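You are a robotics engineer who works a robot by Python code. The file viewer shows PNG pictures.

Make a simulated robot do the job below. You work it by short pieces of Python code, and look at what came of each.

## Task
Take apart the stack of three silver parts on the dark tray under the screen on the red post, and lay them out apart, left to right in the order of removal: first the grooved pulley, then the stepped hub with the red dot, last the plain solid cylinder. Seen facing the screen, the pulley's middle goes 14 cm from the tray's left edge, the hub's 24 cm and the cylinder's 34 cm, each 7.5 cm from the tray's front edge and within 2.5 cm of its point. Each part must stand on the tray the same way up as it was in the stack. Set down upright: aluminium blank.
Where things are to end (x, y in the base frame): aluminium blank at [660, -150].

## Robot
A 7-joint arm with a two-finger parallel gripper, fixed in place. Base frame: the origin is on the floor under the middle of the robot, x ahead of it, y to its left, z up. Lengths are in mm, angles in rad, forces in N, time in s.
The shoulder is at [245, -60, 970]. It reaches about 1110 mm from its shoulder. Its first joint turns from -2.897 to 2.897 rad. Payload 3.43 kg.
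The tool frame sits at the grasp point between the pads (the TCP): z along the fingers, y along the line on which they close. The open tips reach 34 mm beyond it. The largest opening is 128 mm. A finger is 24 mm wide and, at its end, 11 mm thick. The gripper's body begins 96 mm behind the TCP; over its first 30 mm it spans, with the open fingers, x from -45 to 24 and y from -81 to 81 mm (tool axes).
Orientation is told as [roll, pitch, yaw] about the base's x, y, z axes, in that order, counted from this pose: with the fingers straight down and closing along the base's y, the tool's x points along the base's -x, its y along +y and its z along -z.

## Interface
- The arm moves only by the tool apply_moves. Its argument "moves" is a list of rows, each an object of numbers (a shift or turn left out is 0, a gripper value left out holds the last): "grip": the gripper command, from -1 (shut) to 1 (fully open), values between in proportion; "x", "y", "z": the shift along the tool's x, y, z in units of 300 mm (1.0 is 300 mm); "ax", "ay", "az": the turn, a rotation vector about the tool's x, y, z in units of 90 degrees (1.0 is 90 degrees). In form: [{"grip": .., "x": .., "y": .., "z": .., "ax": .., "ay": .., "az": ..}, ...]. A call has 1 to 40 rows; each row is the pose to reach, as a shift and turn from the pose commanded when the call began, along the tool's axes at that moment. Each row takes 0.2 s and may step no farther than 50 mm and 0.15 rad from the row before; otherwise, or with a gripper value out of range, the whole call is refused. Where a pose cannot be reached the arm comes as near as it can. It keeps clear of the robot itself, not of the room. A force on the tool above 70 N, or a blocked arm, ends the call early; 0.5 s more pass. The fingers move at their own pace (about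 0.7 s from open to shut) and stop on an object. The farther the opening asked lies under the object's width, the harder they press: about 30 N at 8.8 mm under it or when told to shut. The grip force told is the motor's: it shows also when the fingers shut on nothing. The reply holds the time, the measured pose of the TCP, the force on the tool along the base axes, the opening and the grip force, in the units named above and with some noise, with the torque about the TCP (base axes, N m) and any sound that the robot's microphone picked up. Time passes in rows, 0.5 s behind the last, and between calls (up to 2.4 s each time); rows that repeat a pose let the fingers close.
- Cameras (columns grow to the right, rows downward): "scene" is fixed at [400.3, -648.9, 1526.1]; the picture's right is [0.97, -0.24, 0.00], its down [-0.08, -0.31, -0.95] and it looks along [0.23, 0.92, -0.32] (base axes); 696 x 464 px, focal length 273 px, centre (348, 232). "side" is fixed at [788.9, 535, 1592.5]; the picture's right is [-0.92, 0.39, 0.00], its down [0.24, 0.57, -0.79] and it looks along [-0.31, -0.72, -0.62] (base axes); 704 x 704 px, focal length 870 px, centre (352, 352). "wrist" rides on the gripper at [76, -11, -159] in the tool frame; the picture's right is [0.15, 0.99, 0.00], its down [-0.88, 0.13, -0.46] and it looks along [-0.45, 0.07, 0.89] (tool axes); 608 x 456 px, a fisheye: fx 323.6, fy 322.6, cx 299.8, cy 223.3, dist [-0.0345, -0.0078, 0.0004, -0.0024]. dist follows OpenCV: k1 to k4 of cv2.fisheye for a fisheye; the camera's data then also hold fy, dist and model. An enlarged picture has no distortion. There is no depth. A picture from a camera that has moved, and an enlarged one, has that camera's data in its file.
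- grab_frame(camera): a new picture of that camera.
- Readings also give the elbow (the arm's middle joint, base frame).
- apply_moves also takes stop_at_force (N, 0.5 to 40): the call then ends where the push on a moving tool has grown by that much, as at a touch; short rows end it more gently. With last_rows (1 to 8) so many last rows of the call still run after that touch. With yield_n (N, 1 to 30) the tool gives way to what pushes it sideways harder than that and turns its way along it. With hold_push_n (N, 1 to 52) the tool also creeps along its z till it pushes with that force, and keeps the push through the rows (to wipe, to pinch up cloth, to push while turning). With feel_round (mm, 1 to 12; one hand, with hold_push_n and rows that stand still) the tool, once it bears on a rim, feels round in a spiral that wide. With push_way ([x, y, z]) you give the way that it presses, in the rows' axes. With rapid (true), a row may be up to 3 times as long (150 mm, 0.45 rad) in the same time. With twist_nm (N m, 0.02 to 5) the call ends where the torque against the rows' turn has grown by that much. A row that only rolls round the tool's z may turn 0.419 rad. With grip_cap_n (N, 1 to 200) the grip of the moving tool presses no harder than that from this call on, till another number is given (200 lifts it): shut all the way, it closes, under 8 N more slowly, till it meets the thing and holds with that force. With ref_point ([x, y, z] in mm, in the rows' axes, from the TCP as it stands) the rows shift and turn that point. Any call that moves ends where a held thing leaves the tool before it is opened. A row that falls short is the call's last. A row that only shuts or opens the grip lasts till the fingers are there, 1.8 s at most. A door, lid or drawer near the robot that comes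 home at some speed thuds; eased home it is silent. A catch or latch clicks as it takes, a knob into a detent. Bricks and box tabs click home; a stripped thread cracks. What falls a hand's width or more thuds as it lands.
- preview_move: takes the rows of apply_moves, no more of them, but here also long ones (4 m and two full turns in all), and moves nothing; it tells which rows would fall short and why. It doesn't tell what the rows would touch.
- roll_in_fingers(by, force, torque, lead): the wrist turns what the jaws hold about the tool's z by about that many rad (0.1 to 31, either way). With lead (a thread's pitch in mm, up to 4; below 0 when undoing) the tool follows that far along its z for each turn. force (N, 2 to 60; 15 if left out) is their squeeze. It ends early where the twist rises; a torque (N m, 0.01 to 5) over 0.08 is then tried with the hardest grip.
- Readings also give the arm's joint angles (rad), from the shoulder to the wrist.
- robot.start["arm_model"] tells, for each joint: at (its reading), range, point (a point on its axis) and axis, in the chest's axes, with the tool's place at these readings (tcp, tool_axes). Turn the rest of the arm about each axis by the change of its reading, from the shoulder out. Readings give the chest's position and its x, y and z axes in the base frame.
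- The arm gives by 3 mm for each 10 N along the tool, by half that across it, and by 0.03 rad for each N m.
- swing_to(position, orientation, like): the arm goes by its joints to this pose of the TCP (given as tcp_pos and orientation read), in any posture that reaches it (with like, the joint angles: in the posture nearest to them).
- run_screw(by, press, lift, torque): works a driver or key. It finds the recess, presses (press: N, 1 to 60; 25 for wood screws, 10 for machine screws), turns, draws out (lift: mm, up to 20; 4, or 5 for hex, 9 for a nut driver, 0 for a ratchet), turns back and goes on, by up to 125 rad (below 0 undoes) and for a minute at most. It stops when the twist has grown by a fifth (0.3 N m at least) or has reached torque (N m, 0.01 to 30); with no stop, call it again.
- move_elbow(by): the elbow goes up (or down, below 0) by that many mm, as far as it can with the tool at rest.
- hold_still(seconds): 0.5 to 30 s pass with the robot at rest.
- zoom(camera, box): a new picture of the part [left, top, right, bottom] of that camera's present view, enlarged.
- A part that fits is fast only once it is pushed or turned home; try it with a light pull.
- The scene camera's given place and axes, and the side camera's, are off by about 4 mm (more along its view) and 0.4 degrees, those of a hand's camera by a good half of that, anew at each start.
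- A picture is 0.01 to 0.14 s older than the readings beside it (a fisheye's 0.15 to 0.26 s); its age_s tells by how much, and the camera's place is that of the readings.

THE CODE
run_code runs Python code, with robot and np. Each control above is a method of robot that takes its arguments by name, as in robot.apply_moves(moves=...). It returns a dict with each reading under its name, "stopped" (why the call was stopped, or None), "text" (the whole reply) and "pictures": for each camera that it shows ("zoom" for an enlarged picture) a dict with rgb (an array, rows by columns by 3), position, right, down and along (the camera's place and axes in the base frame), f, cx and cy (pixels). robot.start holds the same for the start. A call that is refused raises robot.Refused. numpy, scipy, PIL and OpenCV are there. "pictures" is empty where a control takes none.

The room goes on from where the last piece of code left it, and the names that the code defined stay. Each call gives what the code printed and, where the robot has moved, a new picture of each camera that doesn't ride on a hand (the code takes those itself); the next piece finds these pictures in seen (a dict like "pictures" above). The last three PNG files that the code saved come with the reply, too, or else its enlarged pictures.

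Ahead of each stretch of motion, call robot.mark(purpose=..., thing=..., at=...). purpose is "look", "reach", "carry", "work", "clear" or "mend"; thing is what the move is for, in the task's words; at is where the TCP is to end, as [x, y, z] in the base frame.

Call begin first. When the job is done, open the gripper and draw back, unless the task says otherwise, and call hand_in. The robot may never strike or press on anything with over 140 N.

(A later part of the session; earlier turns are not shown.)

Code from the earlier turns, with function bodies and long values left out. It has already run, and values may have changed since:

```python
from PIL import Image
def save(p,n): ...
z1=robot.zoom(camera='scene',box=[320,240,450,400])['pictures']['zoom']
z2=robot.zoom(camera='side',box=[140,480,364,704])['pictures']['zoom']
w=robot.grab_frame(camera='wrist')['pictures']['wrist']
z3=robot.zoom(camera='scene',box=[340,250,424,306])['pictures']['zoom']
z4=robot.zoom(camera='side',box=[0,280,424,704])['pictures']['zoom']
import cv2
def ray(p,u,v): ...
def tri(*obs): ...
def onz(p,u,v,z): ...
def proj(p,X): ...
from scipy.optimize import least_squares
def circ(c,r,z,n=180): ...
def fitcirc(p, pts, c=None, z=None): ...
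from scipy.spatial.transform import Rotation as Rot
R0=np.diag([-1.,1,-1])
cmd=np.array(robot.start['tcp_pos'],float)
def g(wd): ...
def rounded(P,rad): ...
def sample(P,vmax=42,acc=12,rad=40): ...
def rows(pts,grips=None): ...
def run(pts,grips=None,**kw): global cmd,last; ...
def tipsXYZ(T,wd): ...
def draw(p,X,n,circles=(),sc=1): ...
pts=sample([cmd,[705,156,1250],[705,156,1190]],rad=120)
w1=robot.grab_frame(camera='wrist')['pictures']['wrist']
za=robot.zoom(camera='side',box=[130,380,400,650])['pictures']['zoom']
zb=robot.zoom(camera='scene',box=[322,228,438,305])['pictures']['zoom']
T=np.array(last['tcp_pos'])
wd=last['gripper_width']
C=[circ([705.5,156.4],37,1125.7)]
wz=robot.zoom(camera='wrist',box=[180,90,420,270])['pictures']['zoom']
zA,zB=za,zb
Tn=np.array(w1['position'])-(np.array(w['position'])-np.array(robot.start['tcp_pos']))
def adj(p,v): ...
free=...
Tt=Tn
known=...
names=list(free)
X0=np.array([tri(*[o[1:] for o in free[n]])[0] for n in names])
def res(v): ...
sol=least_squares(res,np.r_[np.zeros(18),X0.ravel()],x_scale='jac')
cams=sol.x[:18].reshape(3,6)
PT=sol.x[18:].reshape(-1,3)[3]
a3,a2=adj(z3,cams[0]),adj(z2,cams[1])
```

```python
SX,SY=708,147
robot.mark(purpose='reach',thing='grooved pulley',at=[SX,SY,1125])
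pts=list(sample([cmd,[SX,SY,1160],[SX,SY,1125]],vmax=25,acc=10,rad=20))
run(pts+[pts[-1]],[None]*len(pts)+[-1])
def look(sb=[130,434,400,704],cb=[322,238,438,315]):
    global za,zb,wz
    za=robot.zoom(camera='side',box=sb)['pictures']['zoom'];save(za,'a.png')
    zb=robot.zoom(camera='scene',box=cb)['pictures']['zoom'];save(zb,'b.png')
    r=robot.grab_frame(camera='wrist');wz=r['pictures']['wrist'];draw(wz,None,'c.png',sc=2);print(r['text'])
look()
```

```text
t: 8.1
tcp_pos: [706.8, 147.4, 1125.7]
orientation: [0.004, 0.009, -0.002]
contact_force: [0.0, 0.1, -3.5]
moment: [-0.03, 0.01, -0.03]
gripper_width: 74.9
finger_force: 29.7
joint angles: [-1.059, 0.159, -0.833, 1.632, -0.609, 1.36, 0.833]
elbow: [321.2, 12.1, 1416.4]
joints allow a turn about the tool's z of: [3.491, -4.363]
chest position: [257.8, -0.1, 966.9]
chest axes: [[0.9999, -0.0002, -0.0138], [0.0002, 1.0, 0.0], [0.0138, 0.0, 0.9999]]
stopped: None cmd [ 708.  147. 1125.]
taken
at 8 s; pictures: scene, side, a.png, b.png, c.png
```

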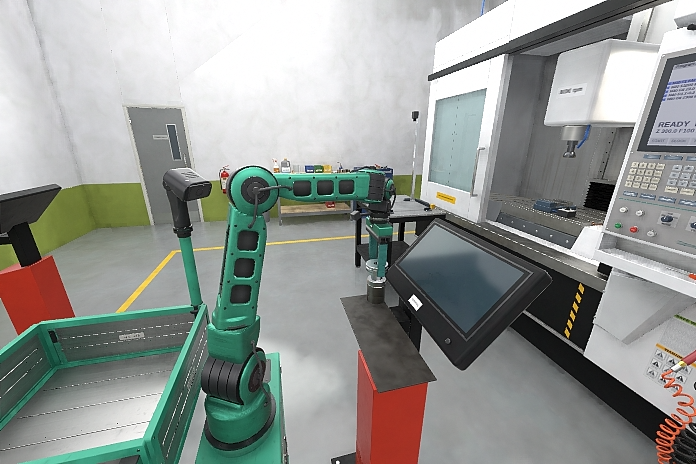

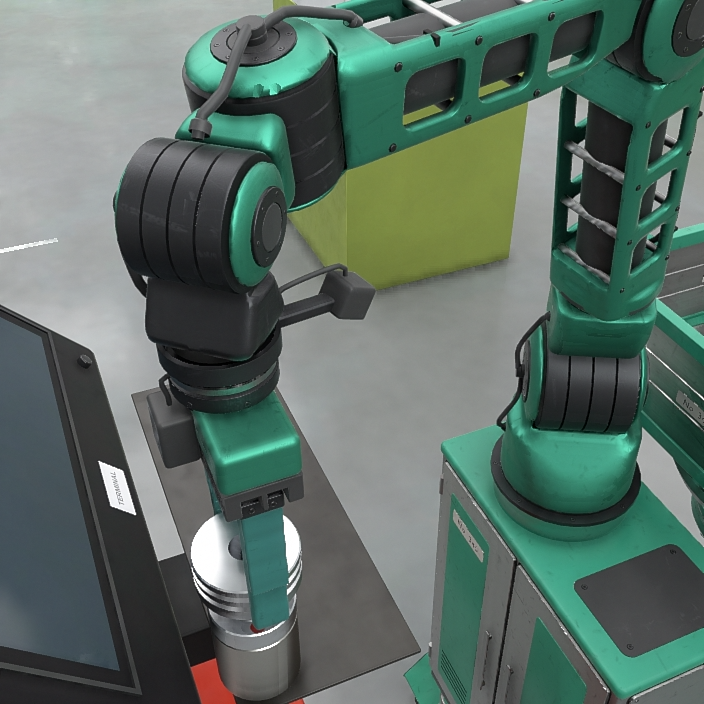

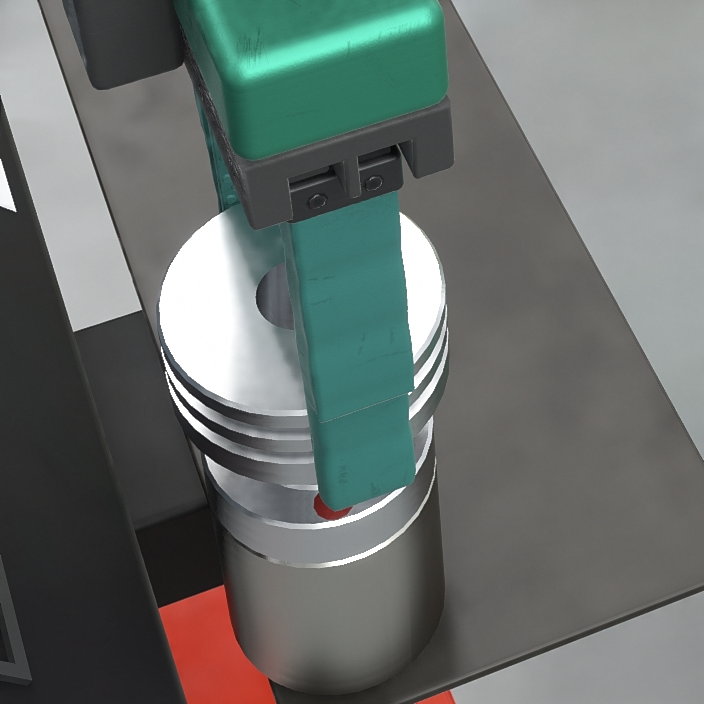

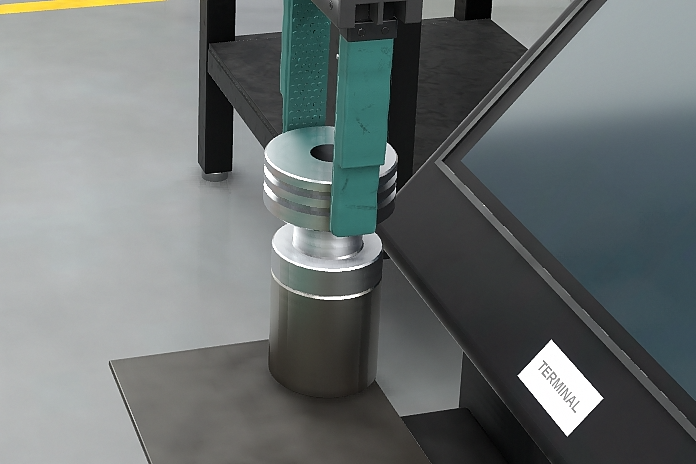

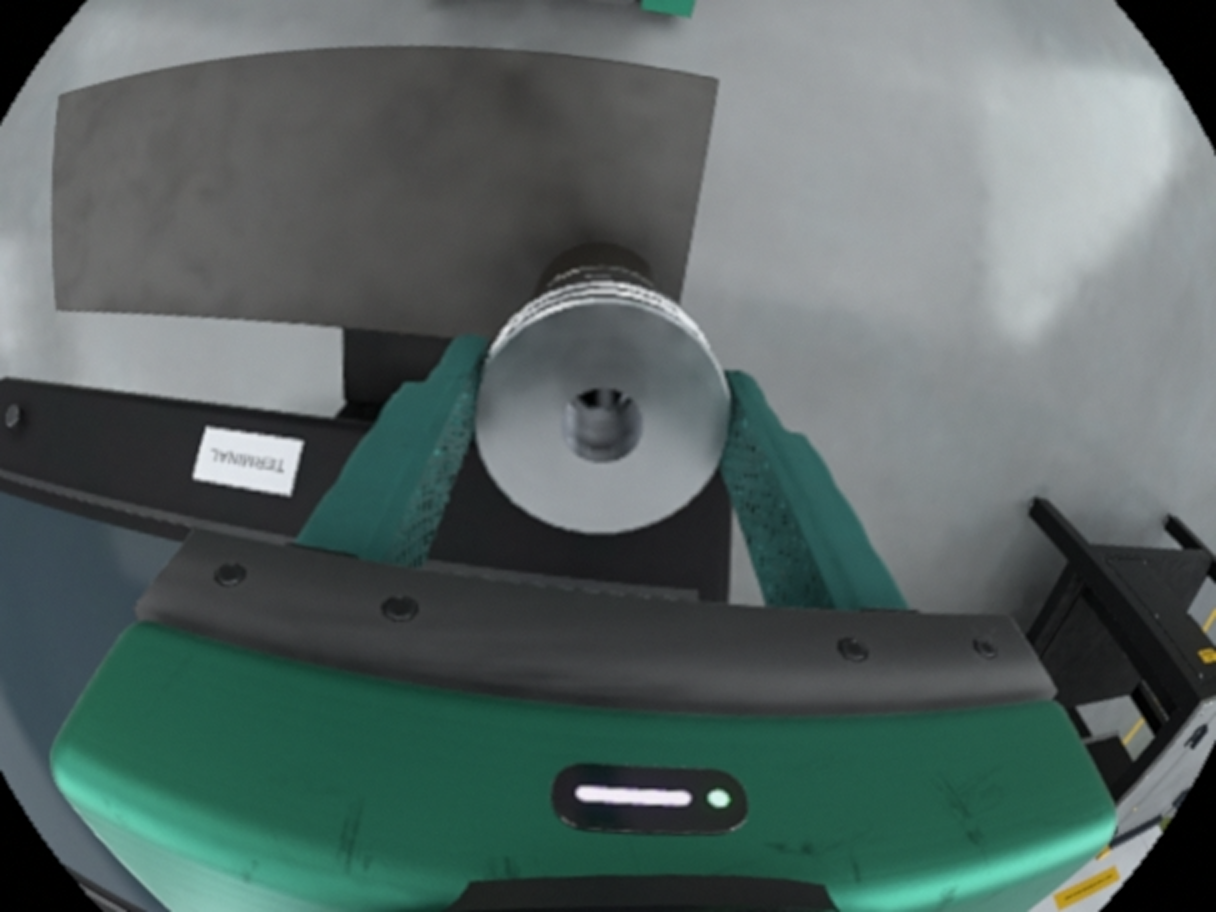

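```python
robot.mark(purpose='carry',thing='grooved pulley',at=[660,48,1014])
pts=sample([cmd,[SX,SY,1160],[660,48,1160],[660,48,1023]],vmax=28,acc=9,rad=[22,40])
print(pts.round())
run(pts)
look(sb=[110,404,410,704],cb=[322,248,438,325])
```

```text
[[ 708.  147. 1131.]
 [ 708.  146. 1146.]
 [ 700.  130. 1160.]
 [ 688.  105. 1160.]
 [ 675.   80. 1160.]
 [ 664.   57. 1150.]
 [ 660.   48. 1124.]
 [ 660.   48. 1097.]
 [ 660.   48. 1069.]
 [ 660.   48. 1045.]
 [ 660.   48. 1029.]
 [ 660.   48. 1023.]]
t: 11.9
tcp_pos: [660.0, 48.8, 1024.1]
orientation: [0.004, 0.006, 0.002]
contact_force: [-0.1, -0.1, -2.7]
moment: [0.01, -0.03, 0.02]
gripper_width: 74.9
finger_force: 29.8
joint angles: [-1.356, -0.042, -1.051, 2.051, 0.075, 1.1, 0.236]
elbow: [279.8, -63.2, 1424.5]
joints allow a turn about the tool's z of: [2.618, -3.491]
chest position: [257.8, -0.2, 966.9]
chest axes: [[0.9999, -0.0001, -0.0138], [0.0001, 1.0, 0.0], [0.0138, 0.0, 0.9999]]
stopped: None cmd [ 660.   48. 1023.]
taken
at 12 s; pictures: scene, side, a.png, b.png, c.png
```

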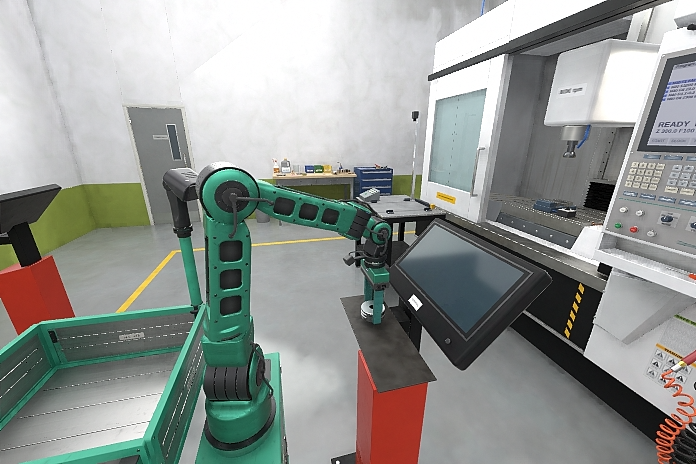

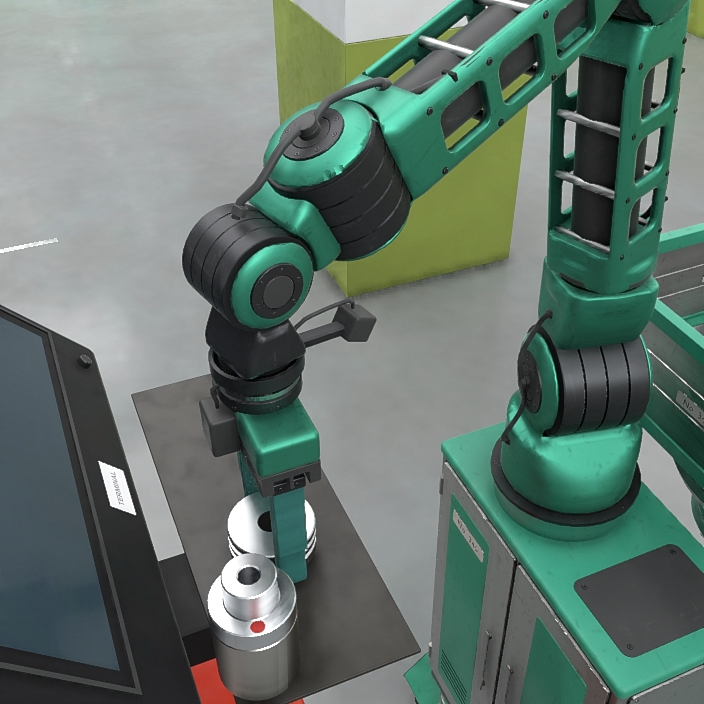

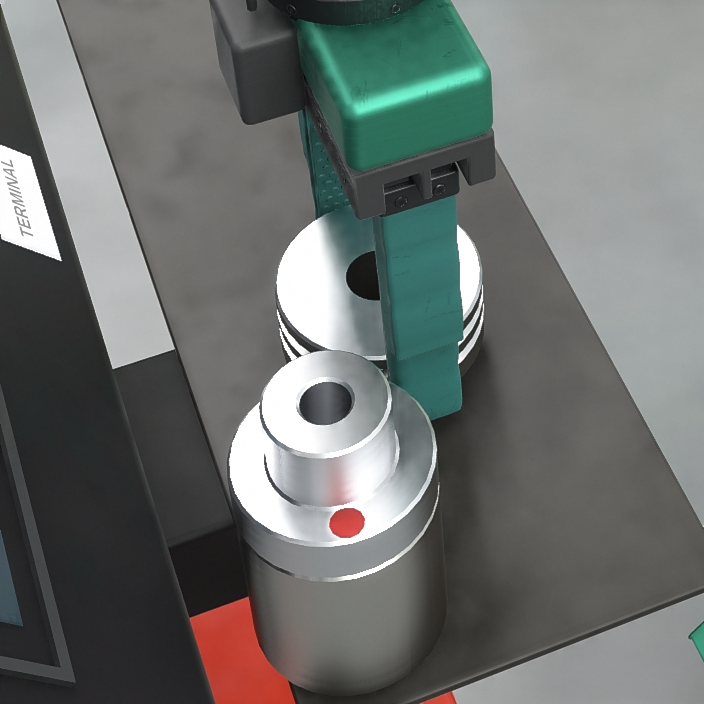

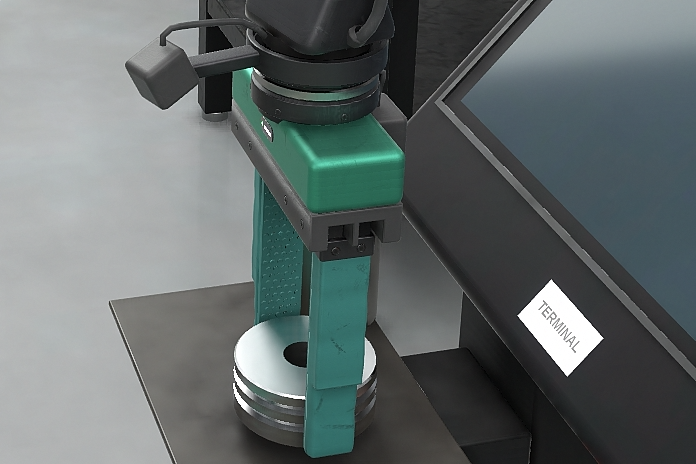

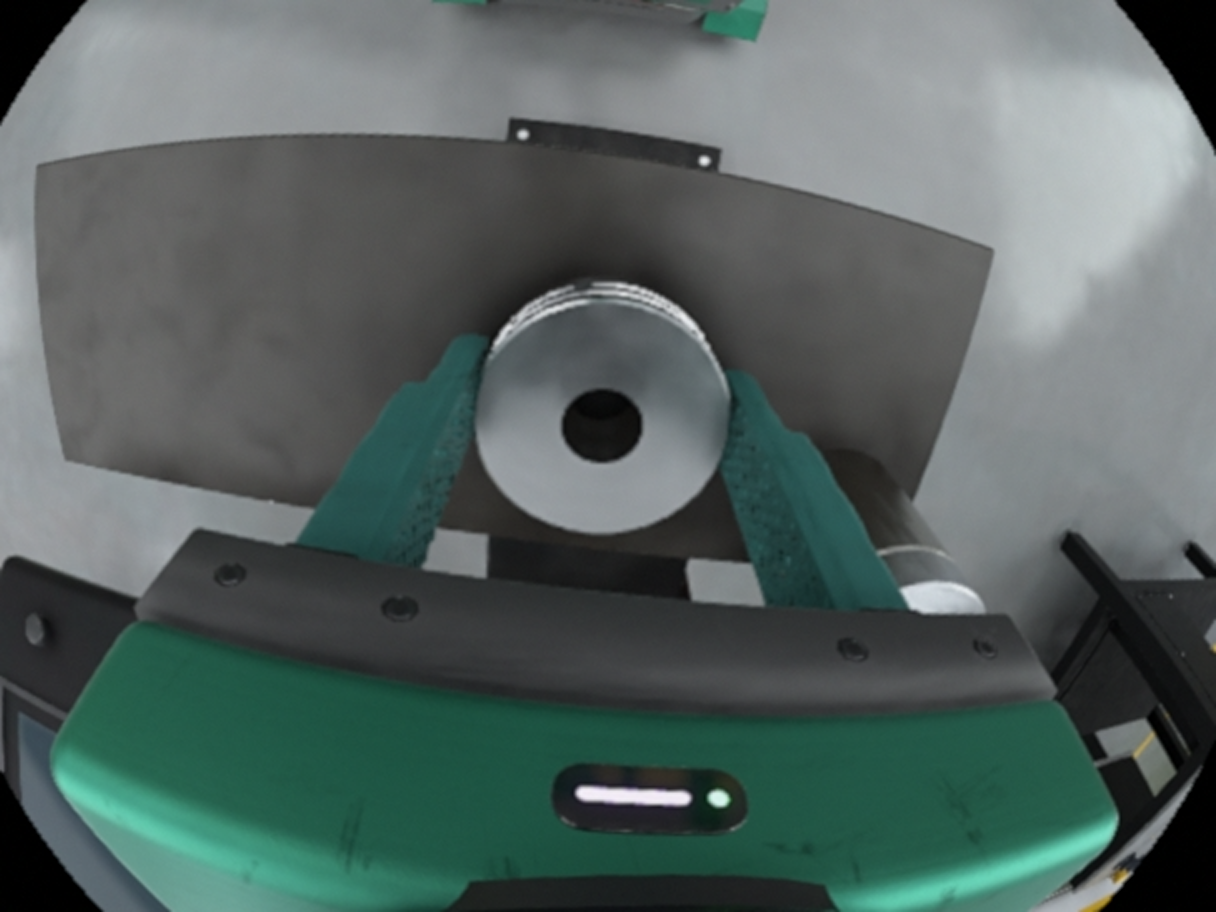

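```python
aw=adj(wz,cams[2])
print([onz(aw,u/2,v/2,975).round(1) for u,v in [(994,250),(37,165),(65,459)]])
print('hub top',onz(adj(za,cams[1]),326,402,1086))
def down(z,f=3):
    n=int(np.ceil((cmd[2]-z)/2));return run([np.array([cmd[0],cmd[1],h]) for h in np.linspace(cmd[2],z,n+1)[1:]],stop_at_force=f)
down(1009)
```

```text
[array([587.4, 185.5, 975. ]), array([ 586.4, -217.6,  975. ]), array([ 736. , -218.7,  975. ])]
hub top [ 708.2524257   146.62238985 1086.        ]
t: 13.8
tcp_pos: [658.7, 49.0, 1014.1]
orientation: [0.006, 0.006, 0.002]
contact_force: [-0.4, -1.3, -2.3]
moment: [0.02, 0.06, -0.02]
gripper_width: 74.9
finger_force: 30.4
joint angles: [-1.346, -0.028, -1.054, 2.07, 0.045, 1.075, 0.251]
elbow: [281.3, -59.7, 1423.7]
joints allow a turn about the tool's z of: [2.618, -3.316]
chest position: [257.8, -0.2, 966.9]
chest axes: [[0.9999, -0.0001, -0.0137], [0.0001, 1.0, 0.0], [0.0137, 0.0, 0.9999]]
stopped in row 7: the force on the tool changed by as much as was asked; the commanded pose now lies on the row's line, as far along as the tool got
stopped: stopped in row 7: the force on the tool changed by as much as was asked; the commanded pose now lies on the row's line, as far along as the tool got cmd [ 658.7   49.  1014.1]
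at 14 s; pictures: scene, side
```

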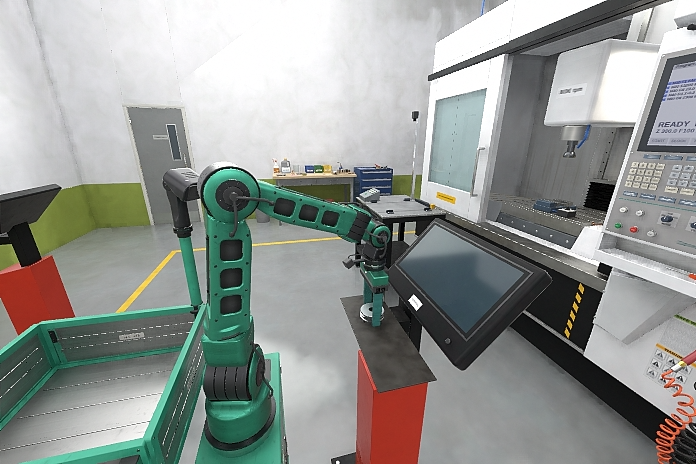

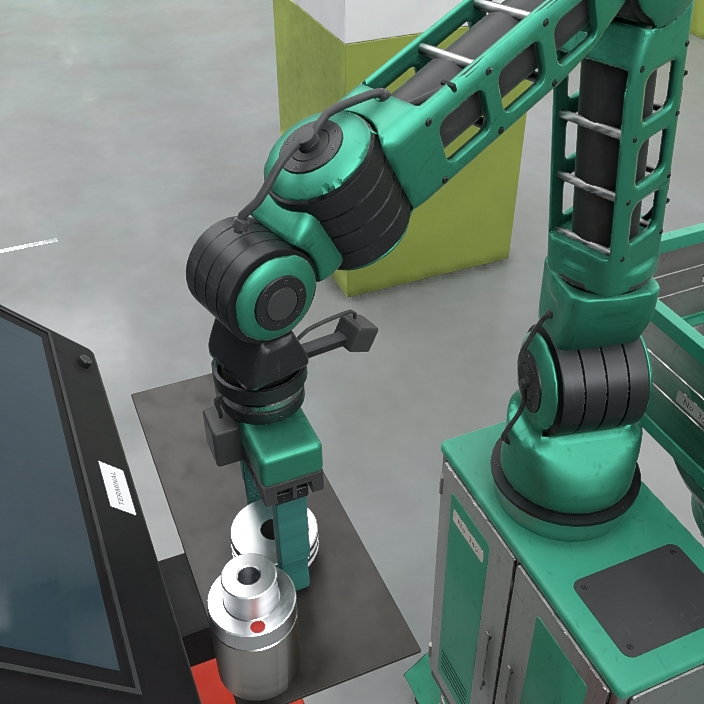

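```python
cmd=np.array([660,48,1014.])
robot.mark(purpose='clear',thing='grooved pulley',at=[660,48,1014])
run([cmd.copy()],[g(93)])
robot.mark(purpose='reach',thing='stepped hub with the red dot',at=[SX,SY,1098])
pts=sample([cmd,[660,48,1150],[SX,SY,1150],[SX,SY,1098]],vmax=30,acc=10,rad=[32,24])
print(pts.round())
gr=[None if p[1]<55 else g(74) for p in pts]
run(pts,gr)
look()
```

```text
t: 15.3
tcp_pos: [658.4, 49.1, 1014.4]
orientation: [0.003, 0.001, 0.001]
contact_force: [0.4, -0.4, -0.8]
mean force: [-0.17, -0.46, 0.11]
moment: [0.03, -0.04, 0.0]
gripper_width: 92.9
finger_force: 0.1
joint angles: [-1.351, -0.033, -1.049, 2.073, 0.061, 1.072, 0.246]
elbow: [281.7, -62.0, 1424.6]
joints allow a turn about the tool's z of: [2.618, -3.316]
chest position: [257.7, -0.2, 967.0]
chest axes: [[0.9999, -0.0001, -0.0137], [0.0001, 1.0, 0.0], [0.0137, 0.0, 0.9999]]
stopped: None cmd [ 660.   48. 1014.]
[[ 660.   48. 1021.]
 [ 660.   48. 1038.]
 [ 660.   48. 1064.]
 [ 660.   48. 1094.]
 [ 660.   48. 1123.]
 [ 667.   61. 1147.]
 [ 679.   88. 1150.]
 [ 692.  114. 1150.]
 [ 705.  140. 1146.]
 [ 708.  147. 1122.]
 [ 708.  147. 1105.]
 [ 708.  147. 1098.]]
t: 18.2
tcp_pos: [705.5, 148.1, 1097.3]
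orientation: [0.004, 0.006, -0.004]
contact_force: [0.4, -0.5, 0.0]
moment: [0.01, 0.0, 0.0]
gripper_width: 73.8
finger_force: 0.2
joint angles: [-1.098, 0.155, -0.836, 1.705, -0.449, 1.297, 0.705]
elbow: [318.2, 13.4, 1414.0]
joints allow a turn about the tool's z of: [2.443, -4.189]
chest position: [257.8, -0.1, 967.0]
chest axes: [[0.9999, -0.0001, -0.0137], [0.0001, 1.0, 0.0], [0.0137, 0.0, 0.9999]]
stopped: None cmd [ 708.  147. 1098.]
taken
at 18 s; pictures: scene, side, a.png, b.png, c.png
```

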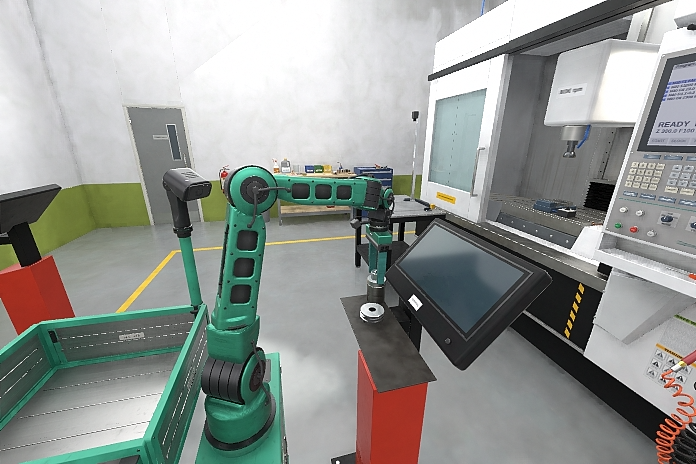

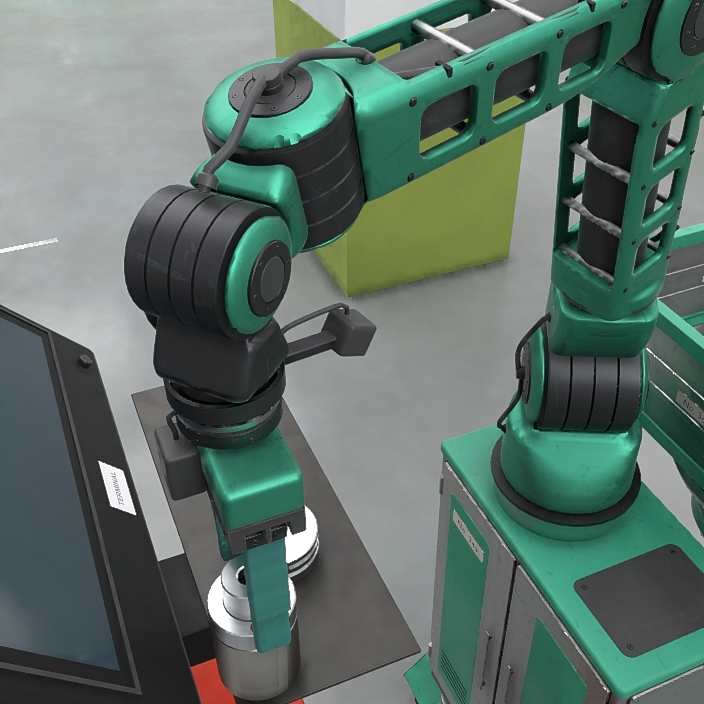

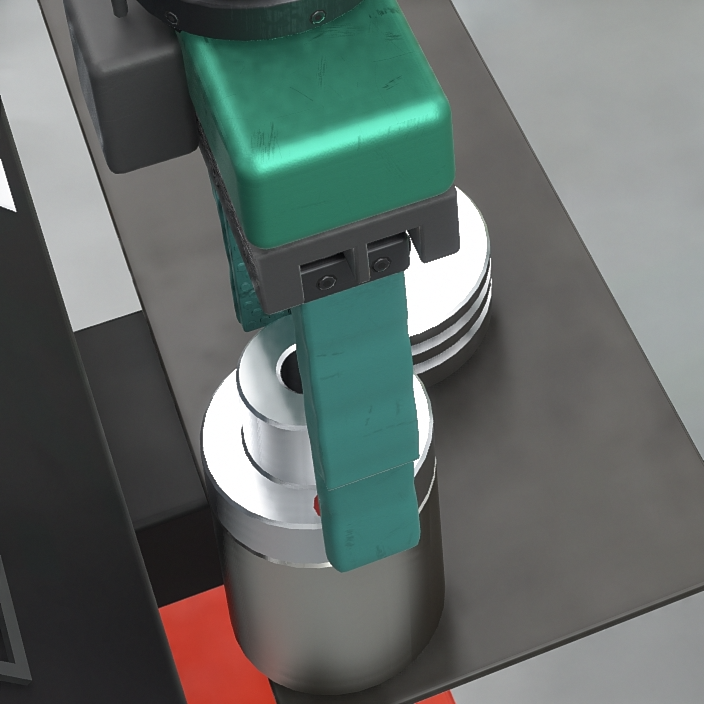

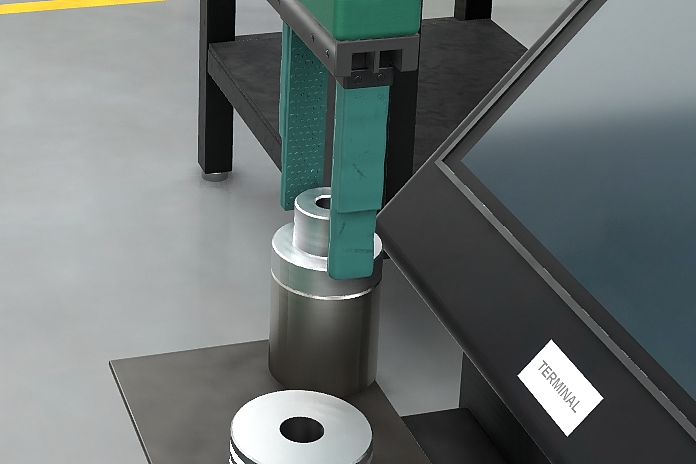

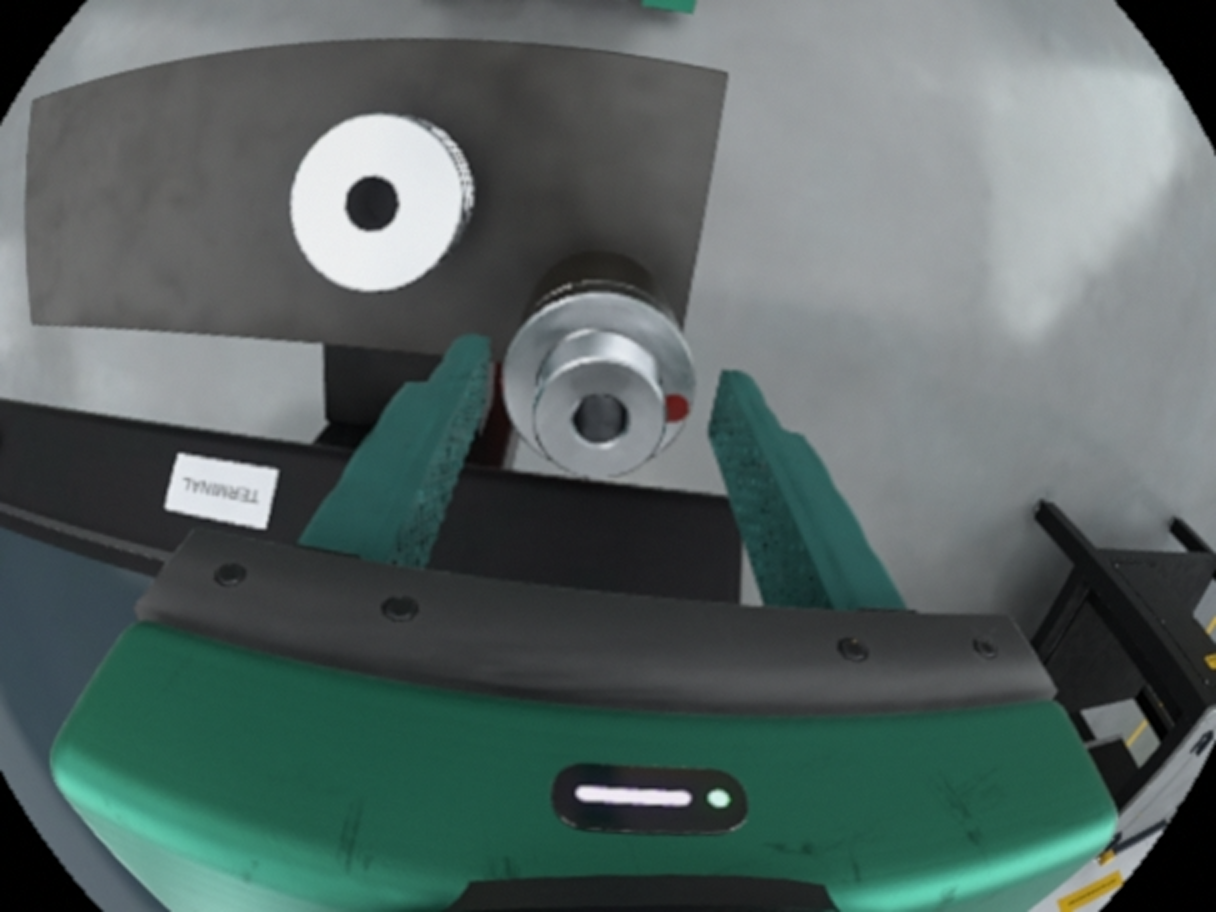

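```python
r=run([cmd.copy()],[-1])
assert 34<r['gripper_width']<46 and r['finger_force']>20
robot.mark(purpose='carry',thing='stepped hub with the red dot',at=[660,-53,1031])
pts=sample([cmd,[SX,SY,1128],[660,-53,1110],[660,-53,1039]],vmax=30,acc=9,rad=[20,45])
print(pts.round())
r=run(pts)
assert not r['stopped'] and r['gripper_width']>34
down(1026)
look(sb=[110,364,410,664],cb=[322,268,438,345])
```

```text
t: 19.5
tcp_pos: [705.5, 148.0, 1097.0]
orientation: [0.006, 0.006, -0.003]
contact_force: [0.8, -0.6, -0.8]
mean force: [0.05, 0.08, 0.08]
moment: [-0.09, -0.03, -0.02]
gripper_width: 39.2
finger_force: 28.9
joint angles: [-1.091, 0.155, -0.833, 1.705, -0.454, 1.297, 0.707]
elbow: [319.8, 12.7, 1415.5]
joints allow a turn about the tool's z of: [2.443, -4.189]
chest position: [257.8, -0.2, 966.9]
chest axes: [[0.9999, 0.0, -0.0137], [0.0, 1.0, 0.0], [0.0137, 0.0, 0.9999]]
stopped: None cmd [ 708.  147. 1098.]
[[ 708.  147. 1104.]
 [ 708.  145. 1118.]
 [ 703.  126. 1126.]
 [ 696.   99. 1124.]
 [ 690.   72. 1121.]
 [ 683.   44. 1119.]
 [ 677.   17. 1116.]
 [ 670.  -10. 1114.]
 [ 664.  -36. 1105.]
 [ 660.  -51. 1082.]
 [ 660.  -53. 1059.]
 [ 660.  -53. 1045.]
 [ 660.  -53. 1039.]]
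t: 22.5
tcp_pos: [657.4, -50.6, 1038.8]
orientation: [0.001, 0.004, 0.002]
contact_force: [-0.2, 0.1, -2.3]
moment: [0.01, 0.02, 0.0]
gripper_width: 39.2
finger_force: 29.9
joint angles: [-1.295, -0.164, -1.08, 2.058, 0.347, 1.127, -0.098]
elbow: [264.0, -123.7, 1420.7]
joints allow a turn about the tool's z of: [3.316, -2.967]
chest position: [257.8, -0.2, 967.0]
chest axes: [[0.9999, 0.0, -0.0137], [0.0, 1.0, 0.0001], [0.0137, -0.0001, 0.9999]]
stopped: None cmd [ 660.  -53. 1039.]
t: 24.3
tcp_pos: [658.4, -52.5, 1031.5]
orientation: [0.001, 0.004, 0.002]
contact_force: [0.9, -0.2, -3.6]
moment: [0.02, -0.02, 0.01]
gripper_width: 39.2
finger_force: 30.0
joint angles: [-1.302, -0.154, -1.108, 2.072, 0.312, 1.11, -0.086]
elbow: [267.6, -118.7, 1423.0]
joints allow a turn about the tool's z of: [3.142, -2.967]
chest position: [257.8, -0.2, 966.9]
chest axes: [[0.9999, 0.0, -0.0137], [0.0, 1.0, 0.0], [0.0137, 0.0, 0.9999]]
stopped in row 7: the force on the tool changed by as much as was asked; the commanded pose now lies on the row's line, as far along as the tool got
stopped: stopped in row 7: the force on the tool changed by as much as was asked; the commanded pose now lies on the row's line, as far along as the tool got cmd [ 658.4  -52.5 1031.5]
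taken
at 24 s; pictures: scene, side, a.png, b.png, c.png
```

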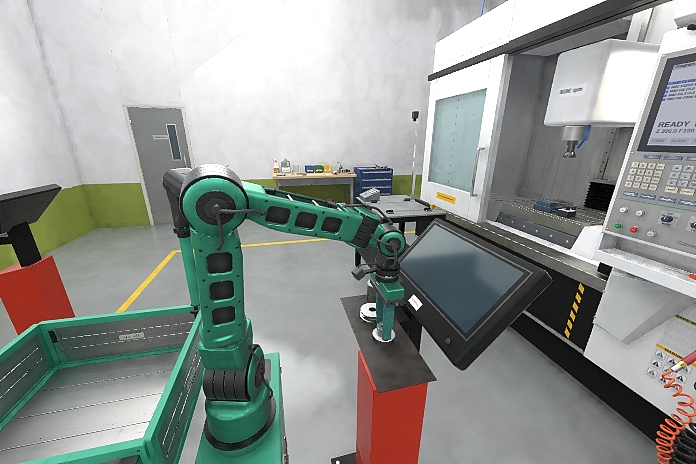

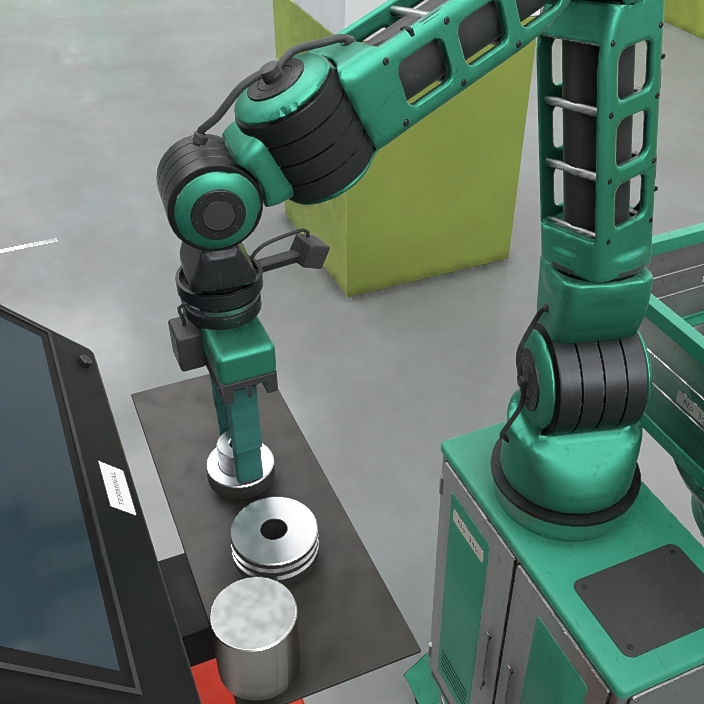

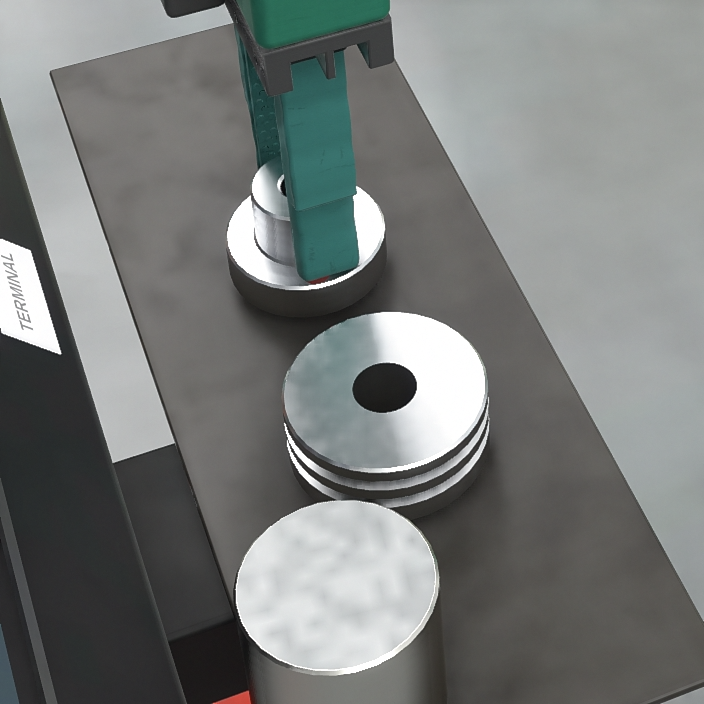

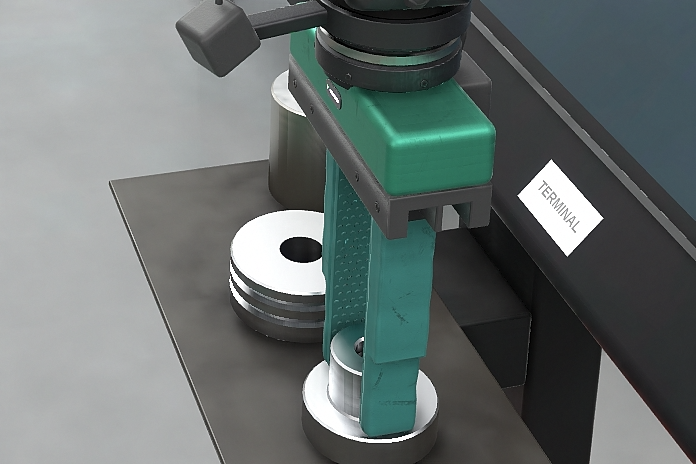

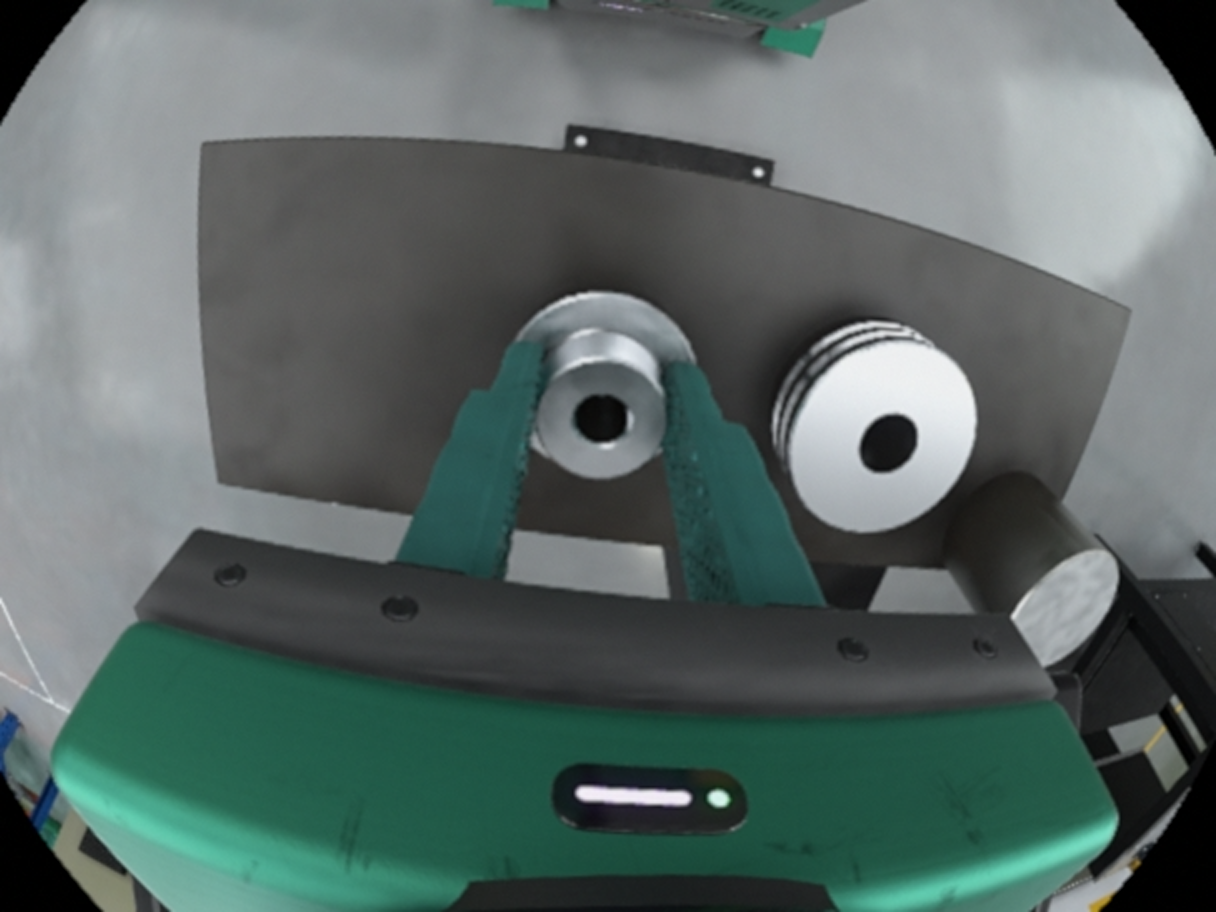

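```python
print('cyl',fitcirc(adj(za,cams[1]),[(234,595),(439,578),(348,500),(328,675)],z=1040))
cmd=np.array([660,-53,1031.5])
robot.mark(purpose='clear',thing='stepped hub with the red dot',at=[660,-53,1031.5])
run([cmd.copy()],[g(62)])
robot.mark(purpose='reach',thing='plain solid cylinder (aluminium blank)',at=[709,146.5,1040])
pts=sample([cmd,[660,-53,1100],[709,146.5,1110],[709,146.5,1040]],vmax=32,acc=10,rad=[35,28])
print(pts.round())
gr=[None if p[1]<-50 else g(np.interp(p[1],[-53,60],[62,94])) for p in pts]
run(pts,gr)
look()
```

```text
cyl (array([708.1, 145.6,  32.4]), np.float64(0.02))
t: 25.1
tcp_pos: [658.6, -52.3, 1031.0]
orientation: [-0.001, 0.004, 0.0]
contact_force: [0.0, -0.6, -0.5]
mean force: [0.12, 0.08, -0.27]
moment: [0.03, 0.0, 0.0]
gripper_width: 62.2
finger_force: 0.0
joint angles: [-1.304, -0.152, -1.11, 2.072, 0.311, 1.108, -0.084]
elbow: [267.6, -118.7, 1423.0]
joints allow a turn about the tool's z of: [3.142, -2.967]
chest position: [257.8, -0.1, 967.0]
chest axes: [[0.9999, 0.0, -0.0137], [0.0, 1.0, 0.0], [0.0137, 0.0, 0.9999]]
stopped: None cmd [ 660.   -53.  1031.5]
[[ 660.  -53. 1038.]
 [ 660.  -53. 1055.]
 [ 661.  -51. 1081.]
 [ 666.  -28. 1101.]
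 [ 674.    2. 1103.]
 [ 681.   33. 1104.]
 [ 689.   63. 1106.]
 [ 696.   94. 1107.]
 [ 704.  124. 1109.]
 [ 709.  146. 1090.]
 [ 709.  146. 1064.]
 [ 709.  146. 1047.]
 [ 709.  146. 1040.]]
t: 28.3
tcp_pos: [707.2, 147.9, 1039.3]
orientation: [0.001, 0.004, 0.002]
contact_force: [-1.0, 0.2, 0.4]
moment: [0.01, 0.01, 0.02]
gripper_width: 94.2
finger_force: 0.1
joint angles: [-1.154, 0.209, -0.913, 1.815, -0.415, 1.157, 0.635]
elbow: [323.2, 34.2, 1410.0]
joints allow a turn about the tool's z of: [2.443, -4.014]
chest position: [257.7, -0.2, 967.0]
chest axes: [[0.9999, 0.0, -0.0136], [0.0, 1.0, 0.0], [0.0136, 0.0, 0.9999]]
stopped: None cmd [ 709.   146.5 1040. ]
taken
at 28 s; pictures: scene, side, a.png, b.png, c.png
```

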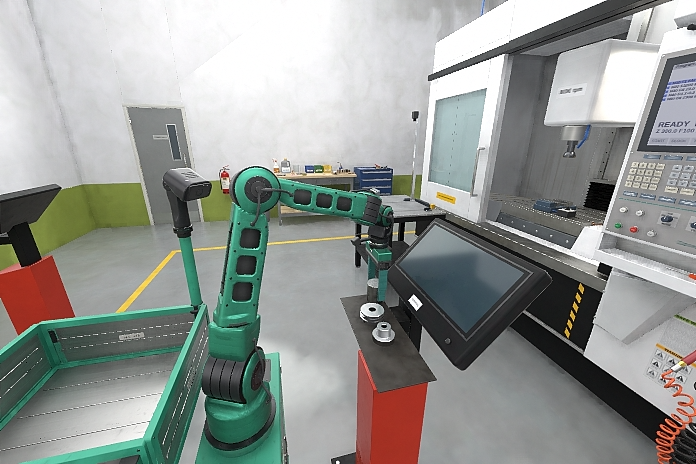

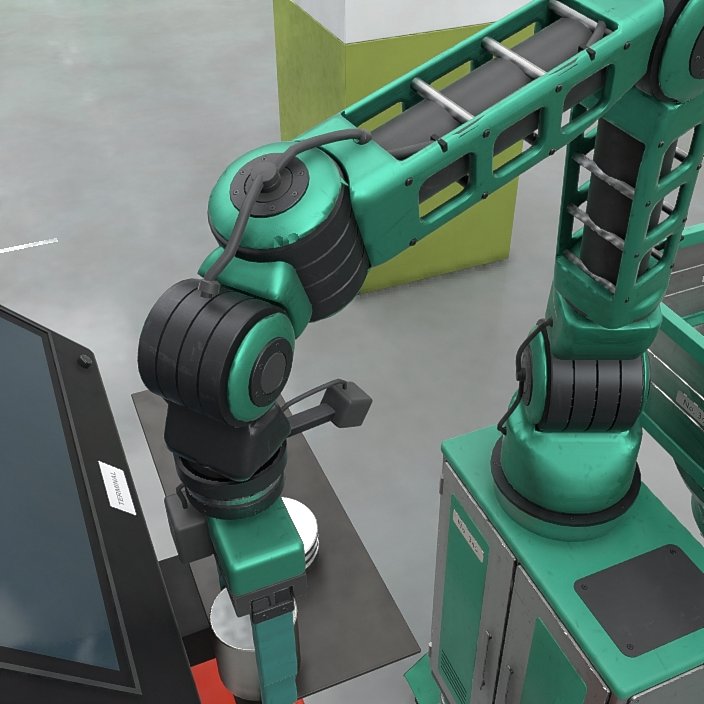

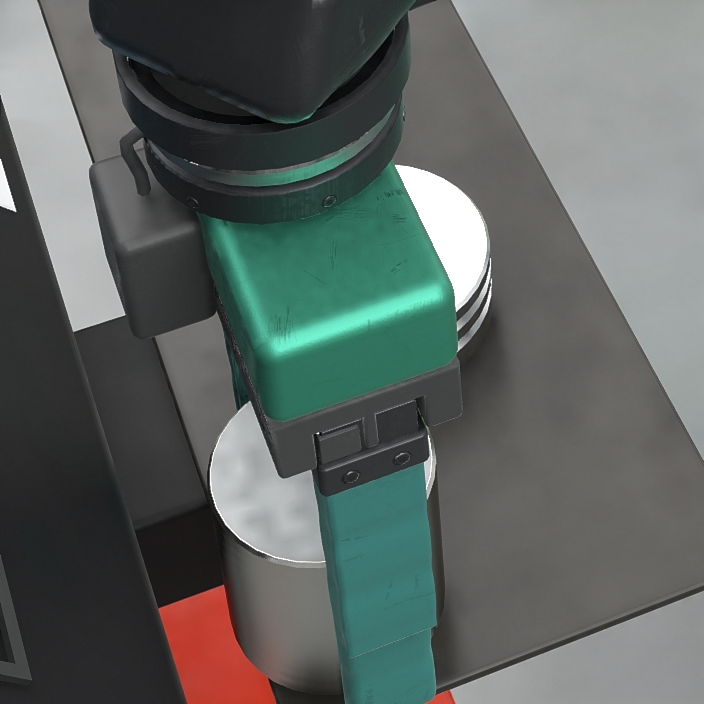

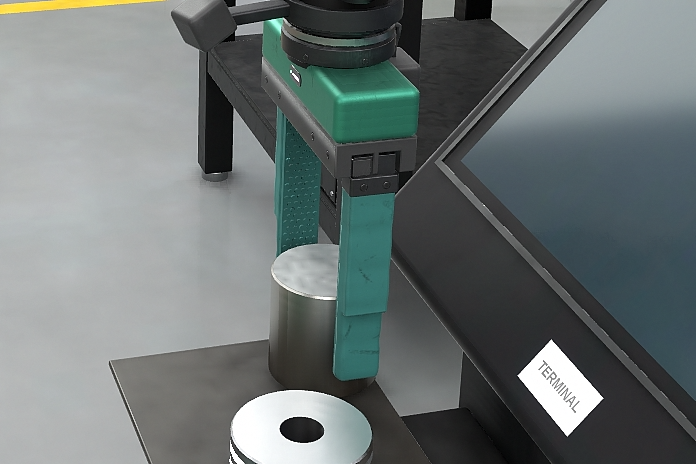

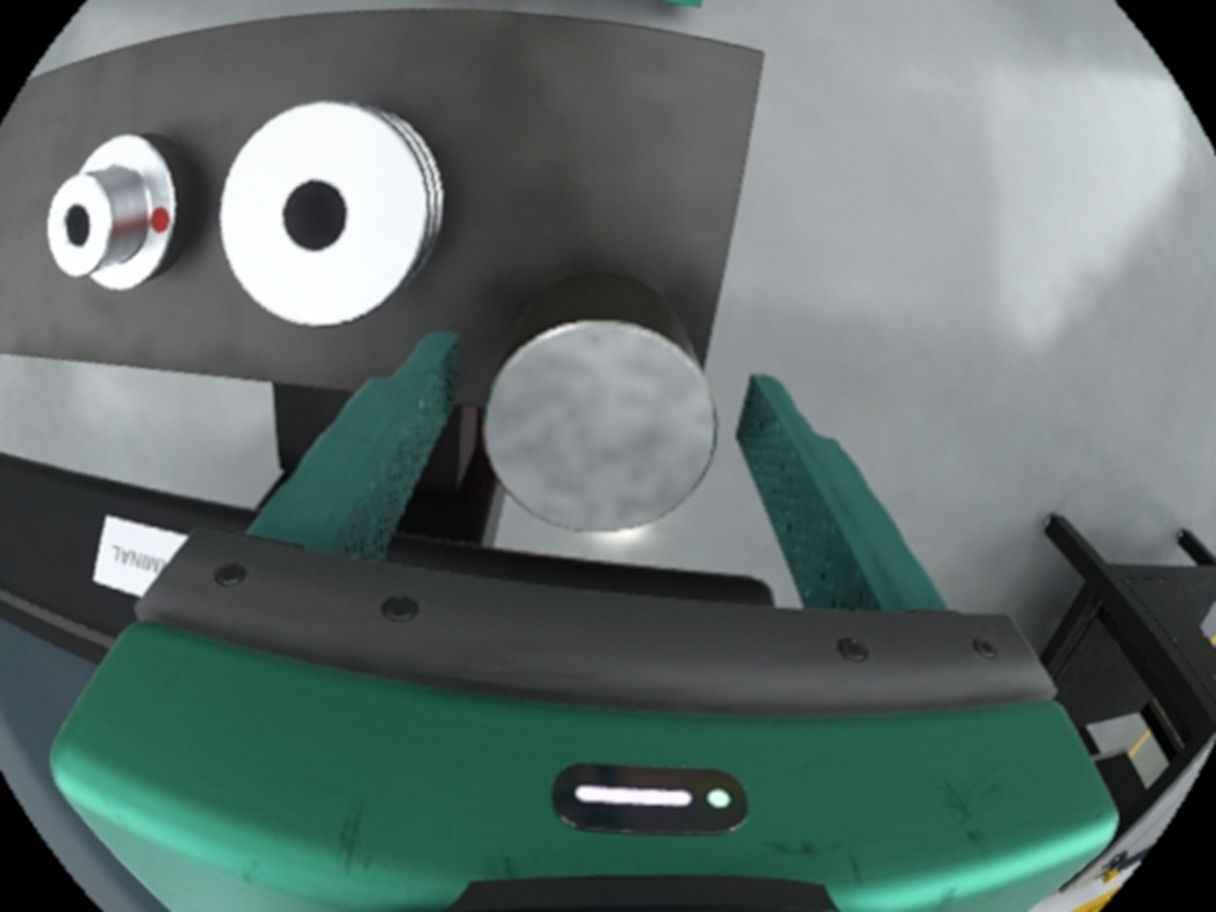

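```python
r=run([cmd.copy()],[-1])
assert 58<r['gripper_width']<68 and r['finger_force']>20
robot.mark(purpose='carry',thing='plain solid cylinder (aluminium blank)',at=[661,-152,1040])
pts=sample([cmd,[700,146.5,1118],[661,-152,1118],[661,-152,1047]],vmax=32,acc=8,rad=[32,28])
print(pts.round())
r=run(pts)
assert not r['stopped'] and r['gripper_width']>58
down(1034,f=5)
look(sb=[90,300,410,620],cb=[322,300,457,395])
```

```text
t: 30.2
tcp_pos: [707.5, 148.9, 1038.6]
orientation: [0.001, 0.005, 0.002]
contact_force: [1.2, -0.5, -0.5]
mean force: [-0.17, 0.15, 0.04]
moment: [-0.05, -0.03, 0.03]
gripper_width: 64.1
finger_force: 30.5
joint angles: [-1.178, 0.216, -0.949, 1.817, -0.442, 1.154, 0.649]
elbow: [320.9, 38.0, 1408.2]
joints allow a turn about the tool's z of: [2.443, -4.014]
chest position: [257.9, -0.1, 966.9]
chest axes: [[0.9999, 0.0, -0.0138], [0.0, 1.0, 0.0], [0.0138, 0.0, 0.9999]]
stopped: None cmd [ 709.   146.5 1040. ]
[[ 708.  146. 1046.]
 [ 707.  146. 1059.]
 [ 704.  146. 1080.]
 [ 700.  140. 1108.]
 [ 695.  111. 1118.]
 [ 691.   80. 1118.]
 [ 687.   48. 1118.]
 [ 683.   16. 1118.]
 [ 679.  -16. 1118.]
 [ 675.  -47. 1118.]
 [ 671.  -79. 1118.]
 [ 666. -111. 1118.]
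 [ 662. -142. 1114.]
 [ 661. -152. 1088.]
 [ 661. -152. 1066.]
 [ 661. -152. 1053.]
 [ 661. -152. 1047.]]
t: 34.6
tcp_pos: [659.5, -150.8, 1045.4]
orientation: [0.001, 0.005, 0.002]
contact_force: [0.0, -1.0, -6.9]
moment: [0.0, 0.0, 0.02]
gripper_width: 64.1
finger_force: 29.9
joint angles: [-1.246, -0.176, -1.25, 2.014, 0.412, 1.143, -0.38]
elbow: [258.8, -135.1, 1420.7]
joints allow a turn about the tool's z of: [3.665, -2.618]
chest position: [257.9, -0.2, 966.9]
chest axes: [[0.9999, 0.0, -0.0139], [0.0, 1.0, 0.0], [0.0139, 0.0, 0.9999]]
stopped: None cmd [ 661. -152. 1047.]
t: 36.2
tcp_pos: [660.3, -150.0, 1038.6]
orientation: [0.001, 0.006, 0.003]
contact_force: [0.3, 0.4, -5.3]
moment: [-0.01, -0.01, 0.0]
gripper_width: 64.1
finger_force: 29.6
joint angles: [-1.302, -0.201, -1.279, 2.026, 0.457, 1.126, -0.393]
elbow: [264.1, -147.0, 1419.7]
joints allow a turn about the tool's z of: [3.665, -2.793]
chest position: [257.9, -0.2, 966.9]
chest axes: [[0.9999, 0.0, -0.0138], [0.0, 1.0, 0.0], [0.0138, 0.0, 0.9999]]
stopped in row 5: the force on the tool changed by as much as was asked; the commanded pose now lies on the row's line, as far along as the tool got
stopped: stopped in row 5: the force on the tool changed by as much as was asked; the commanded pose now lies on the row's line, as far along as the tool got cmd [ 660.3 -150.  1038.6]
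taken
at 36 s; pictures: scene, side, a.png, b.png, c.png
```

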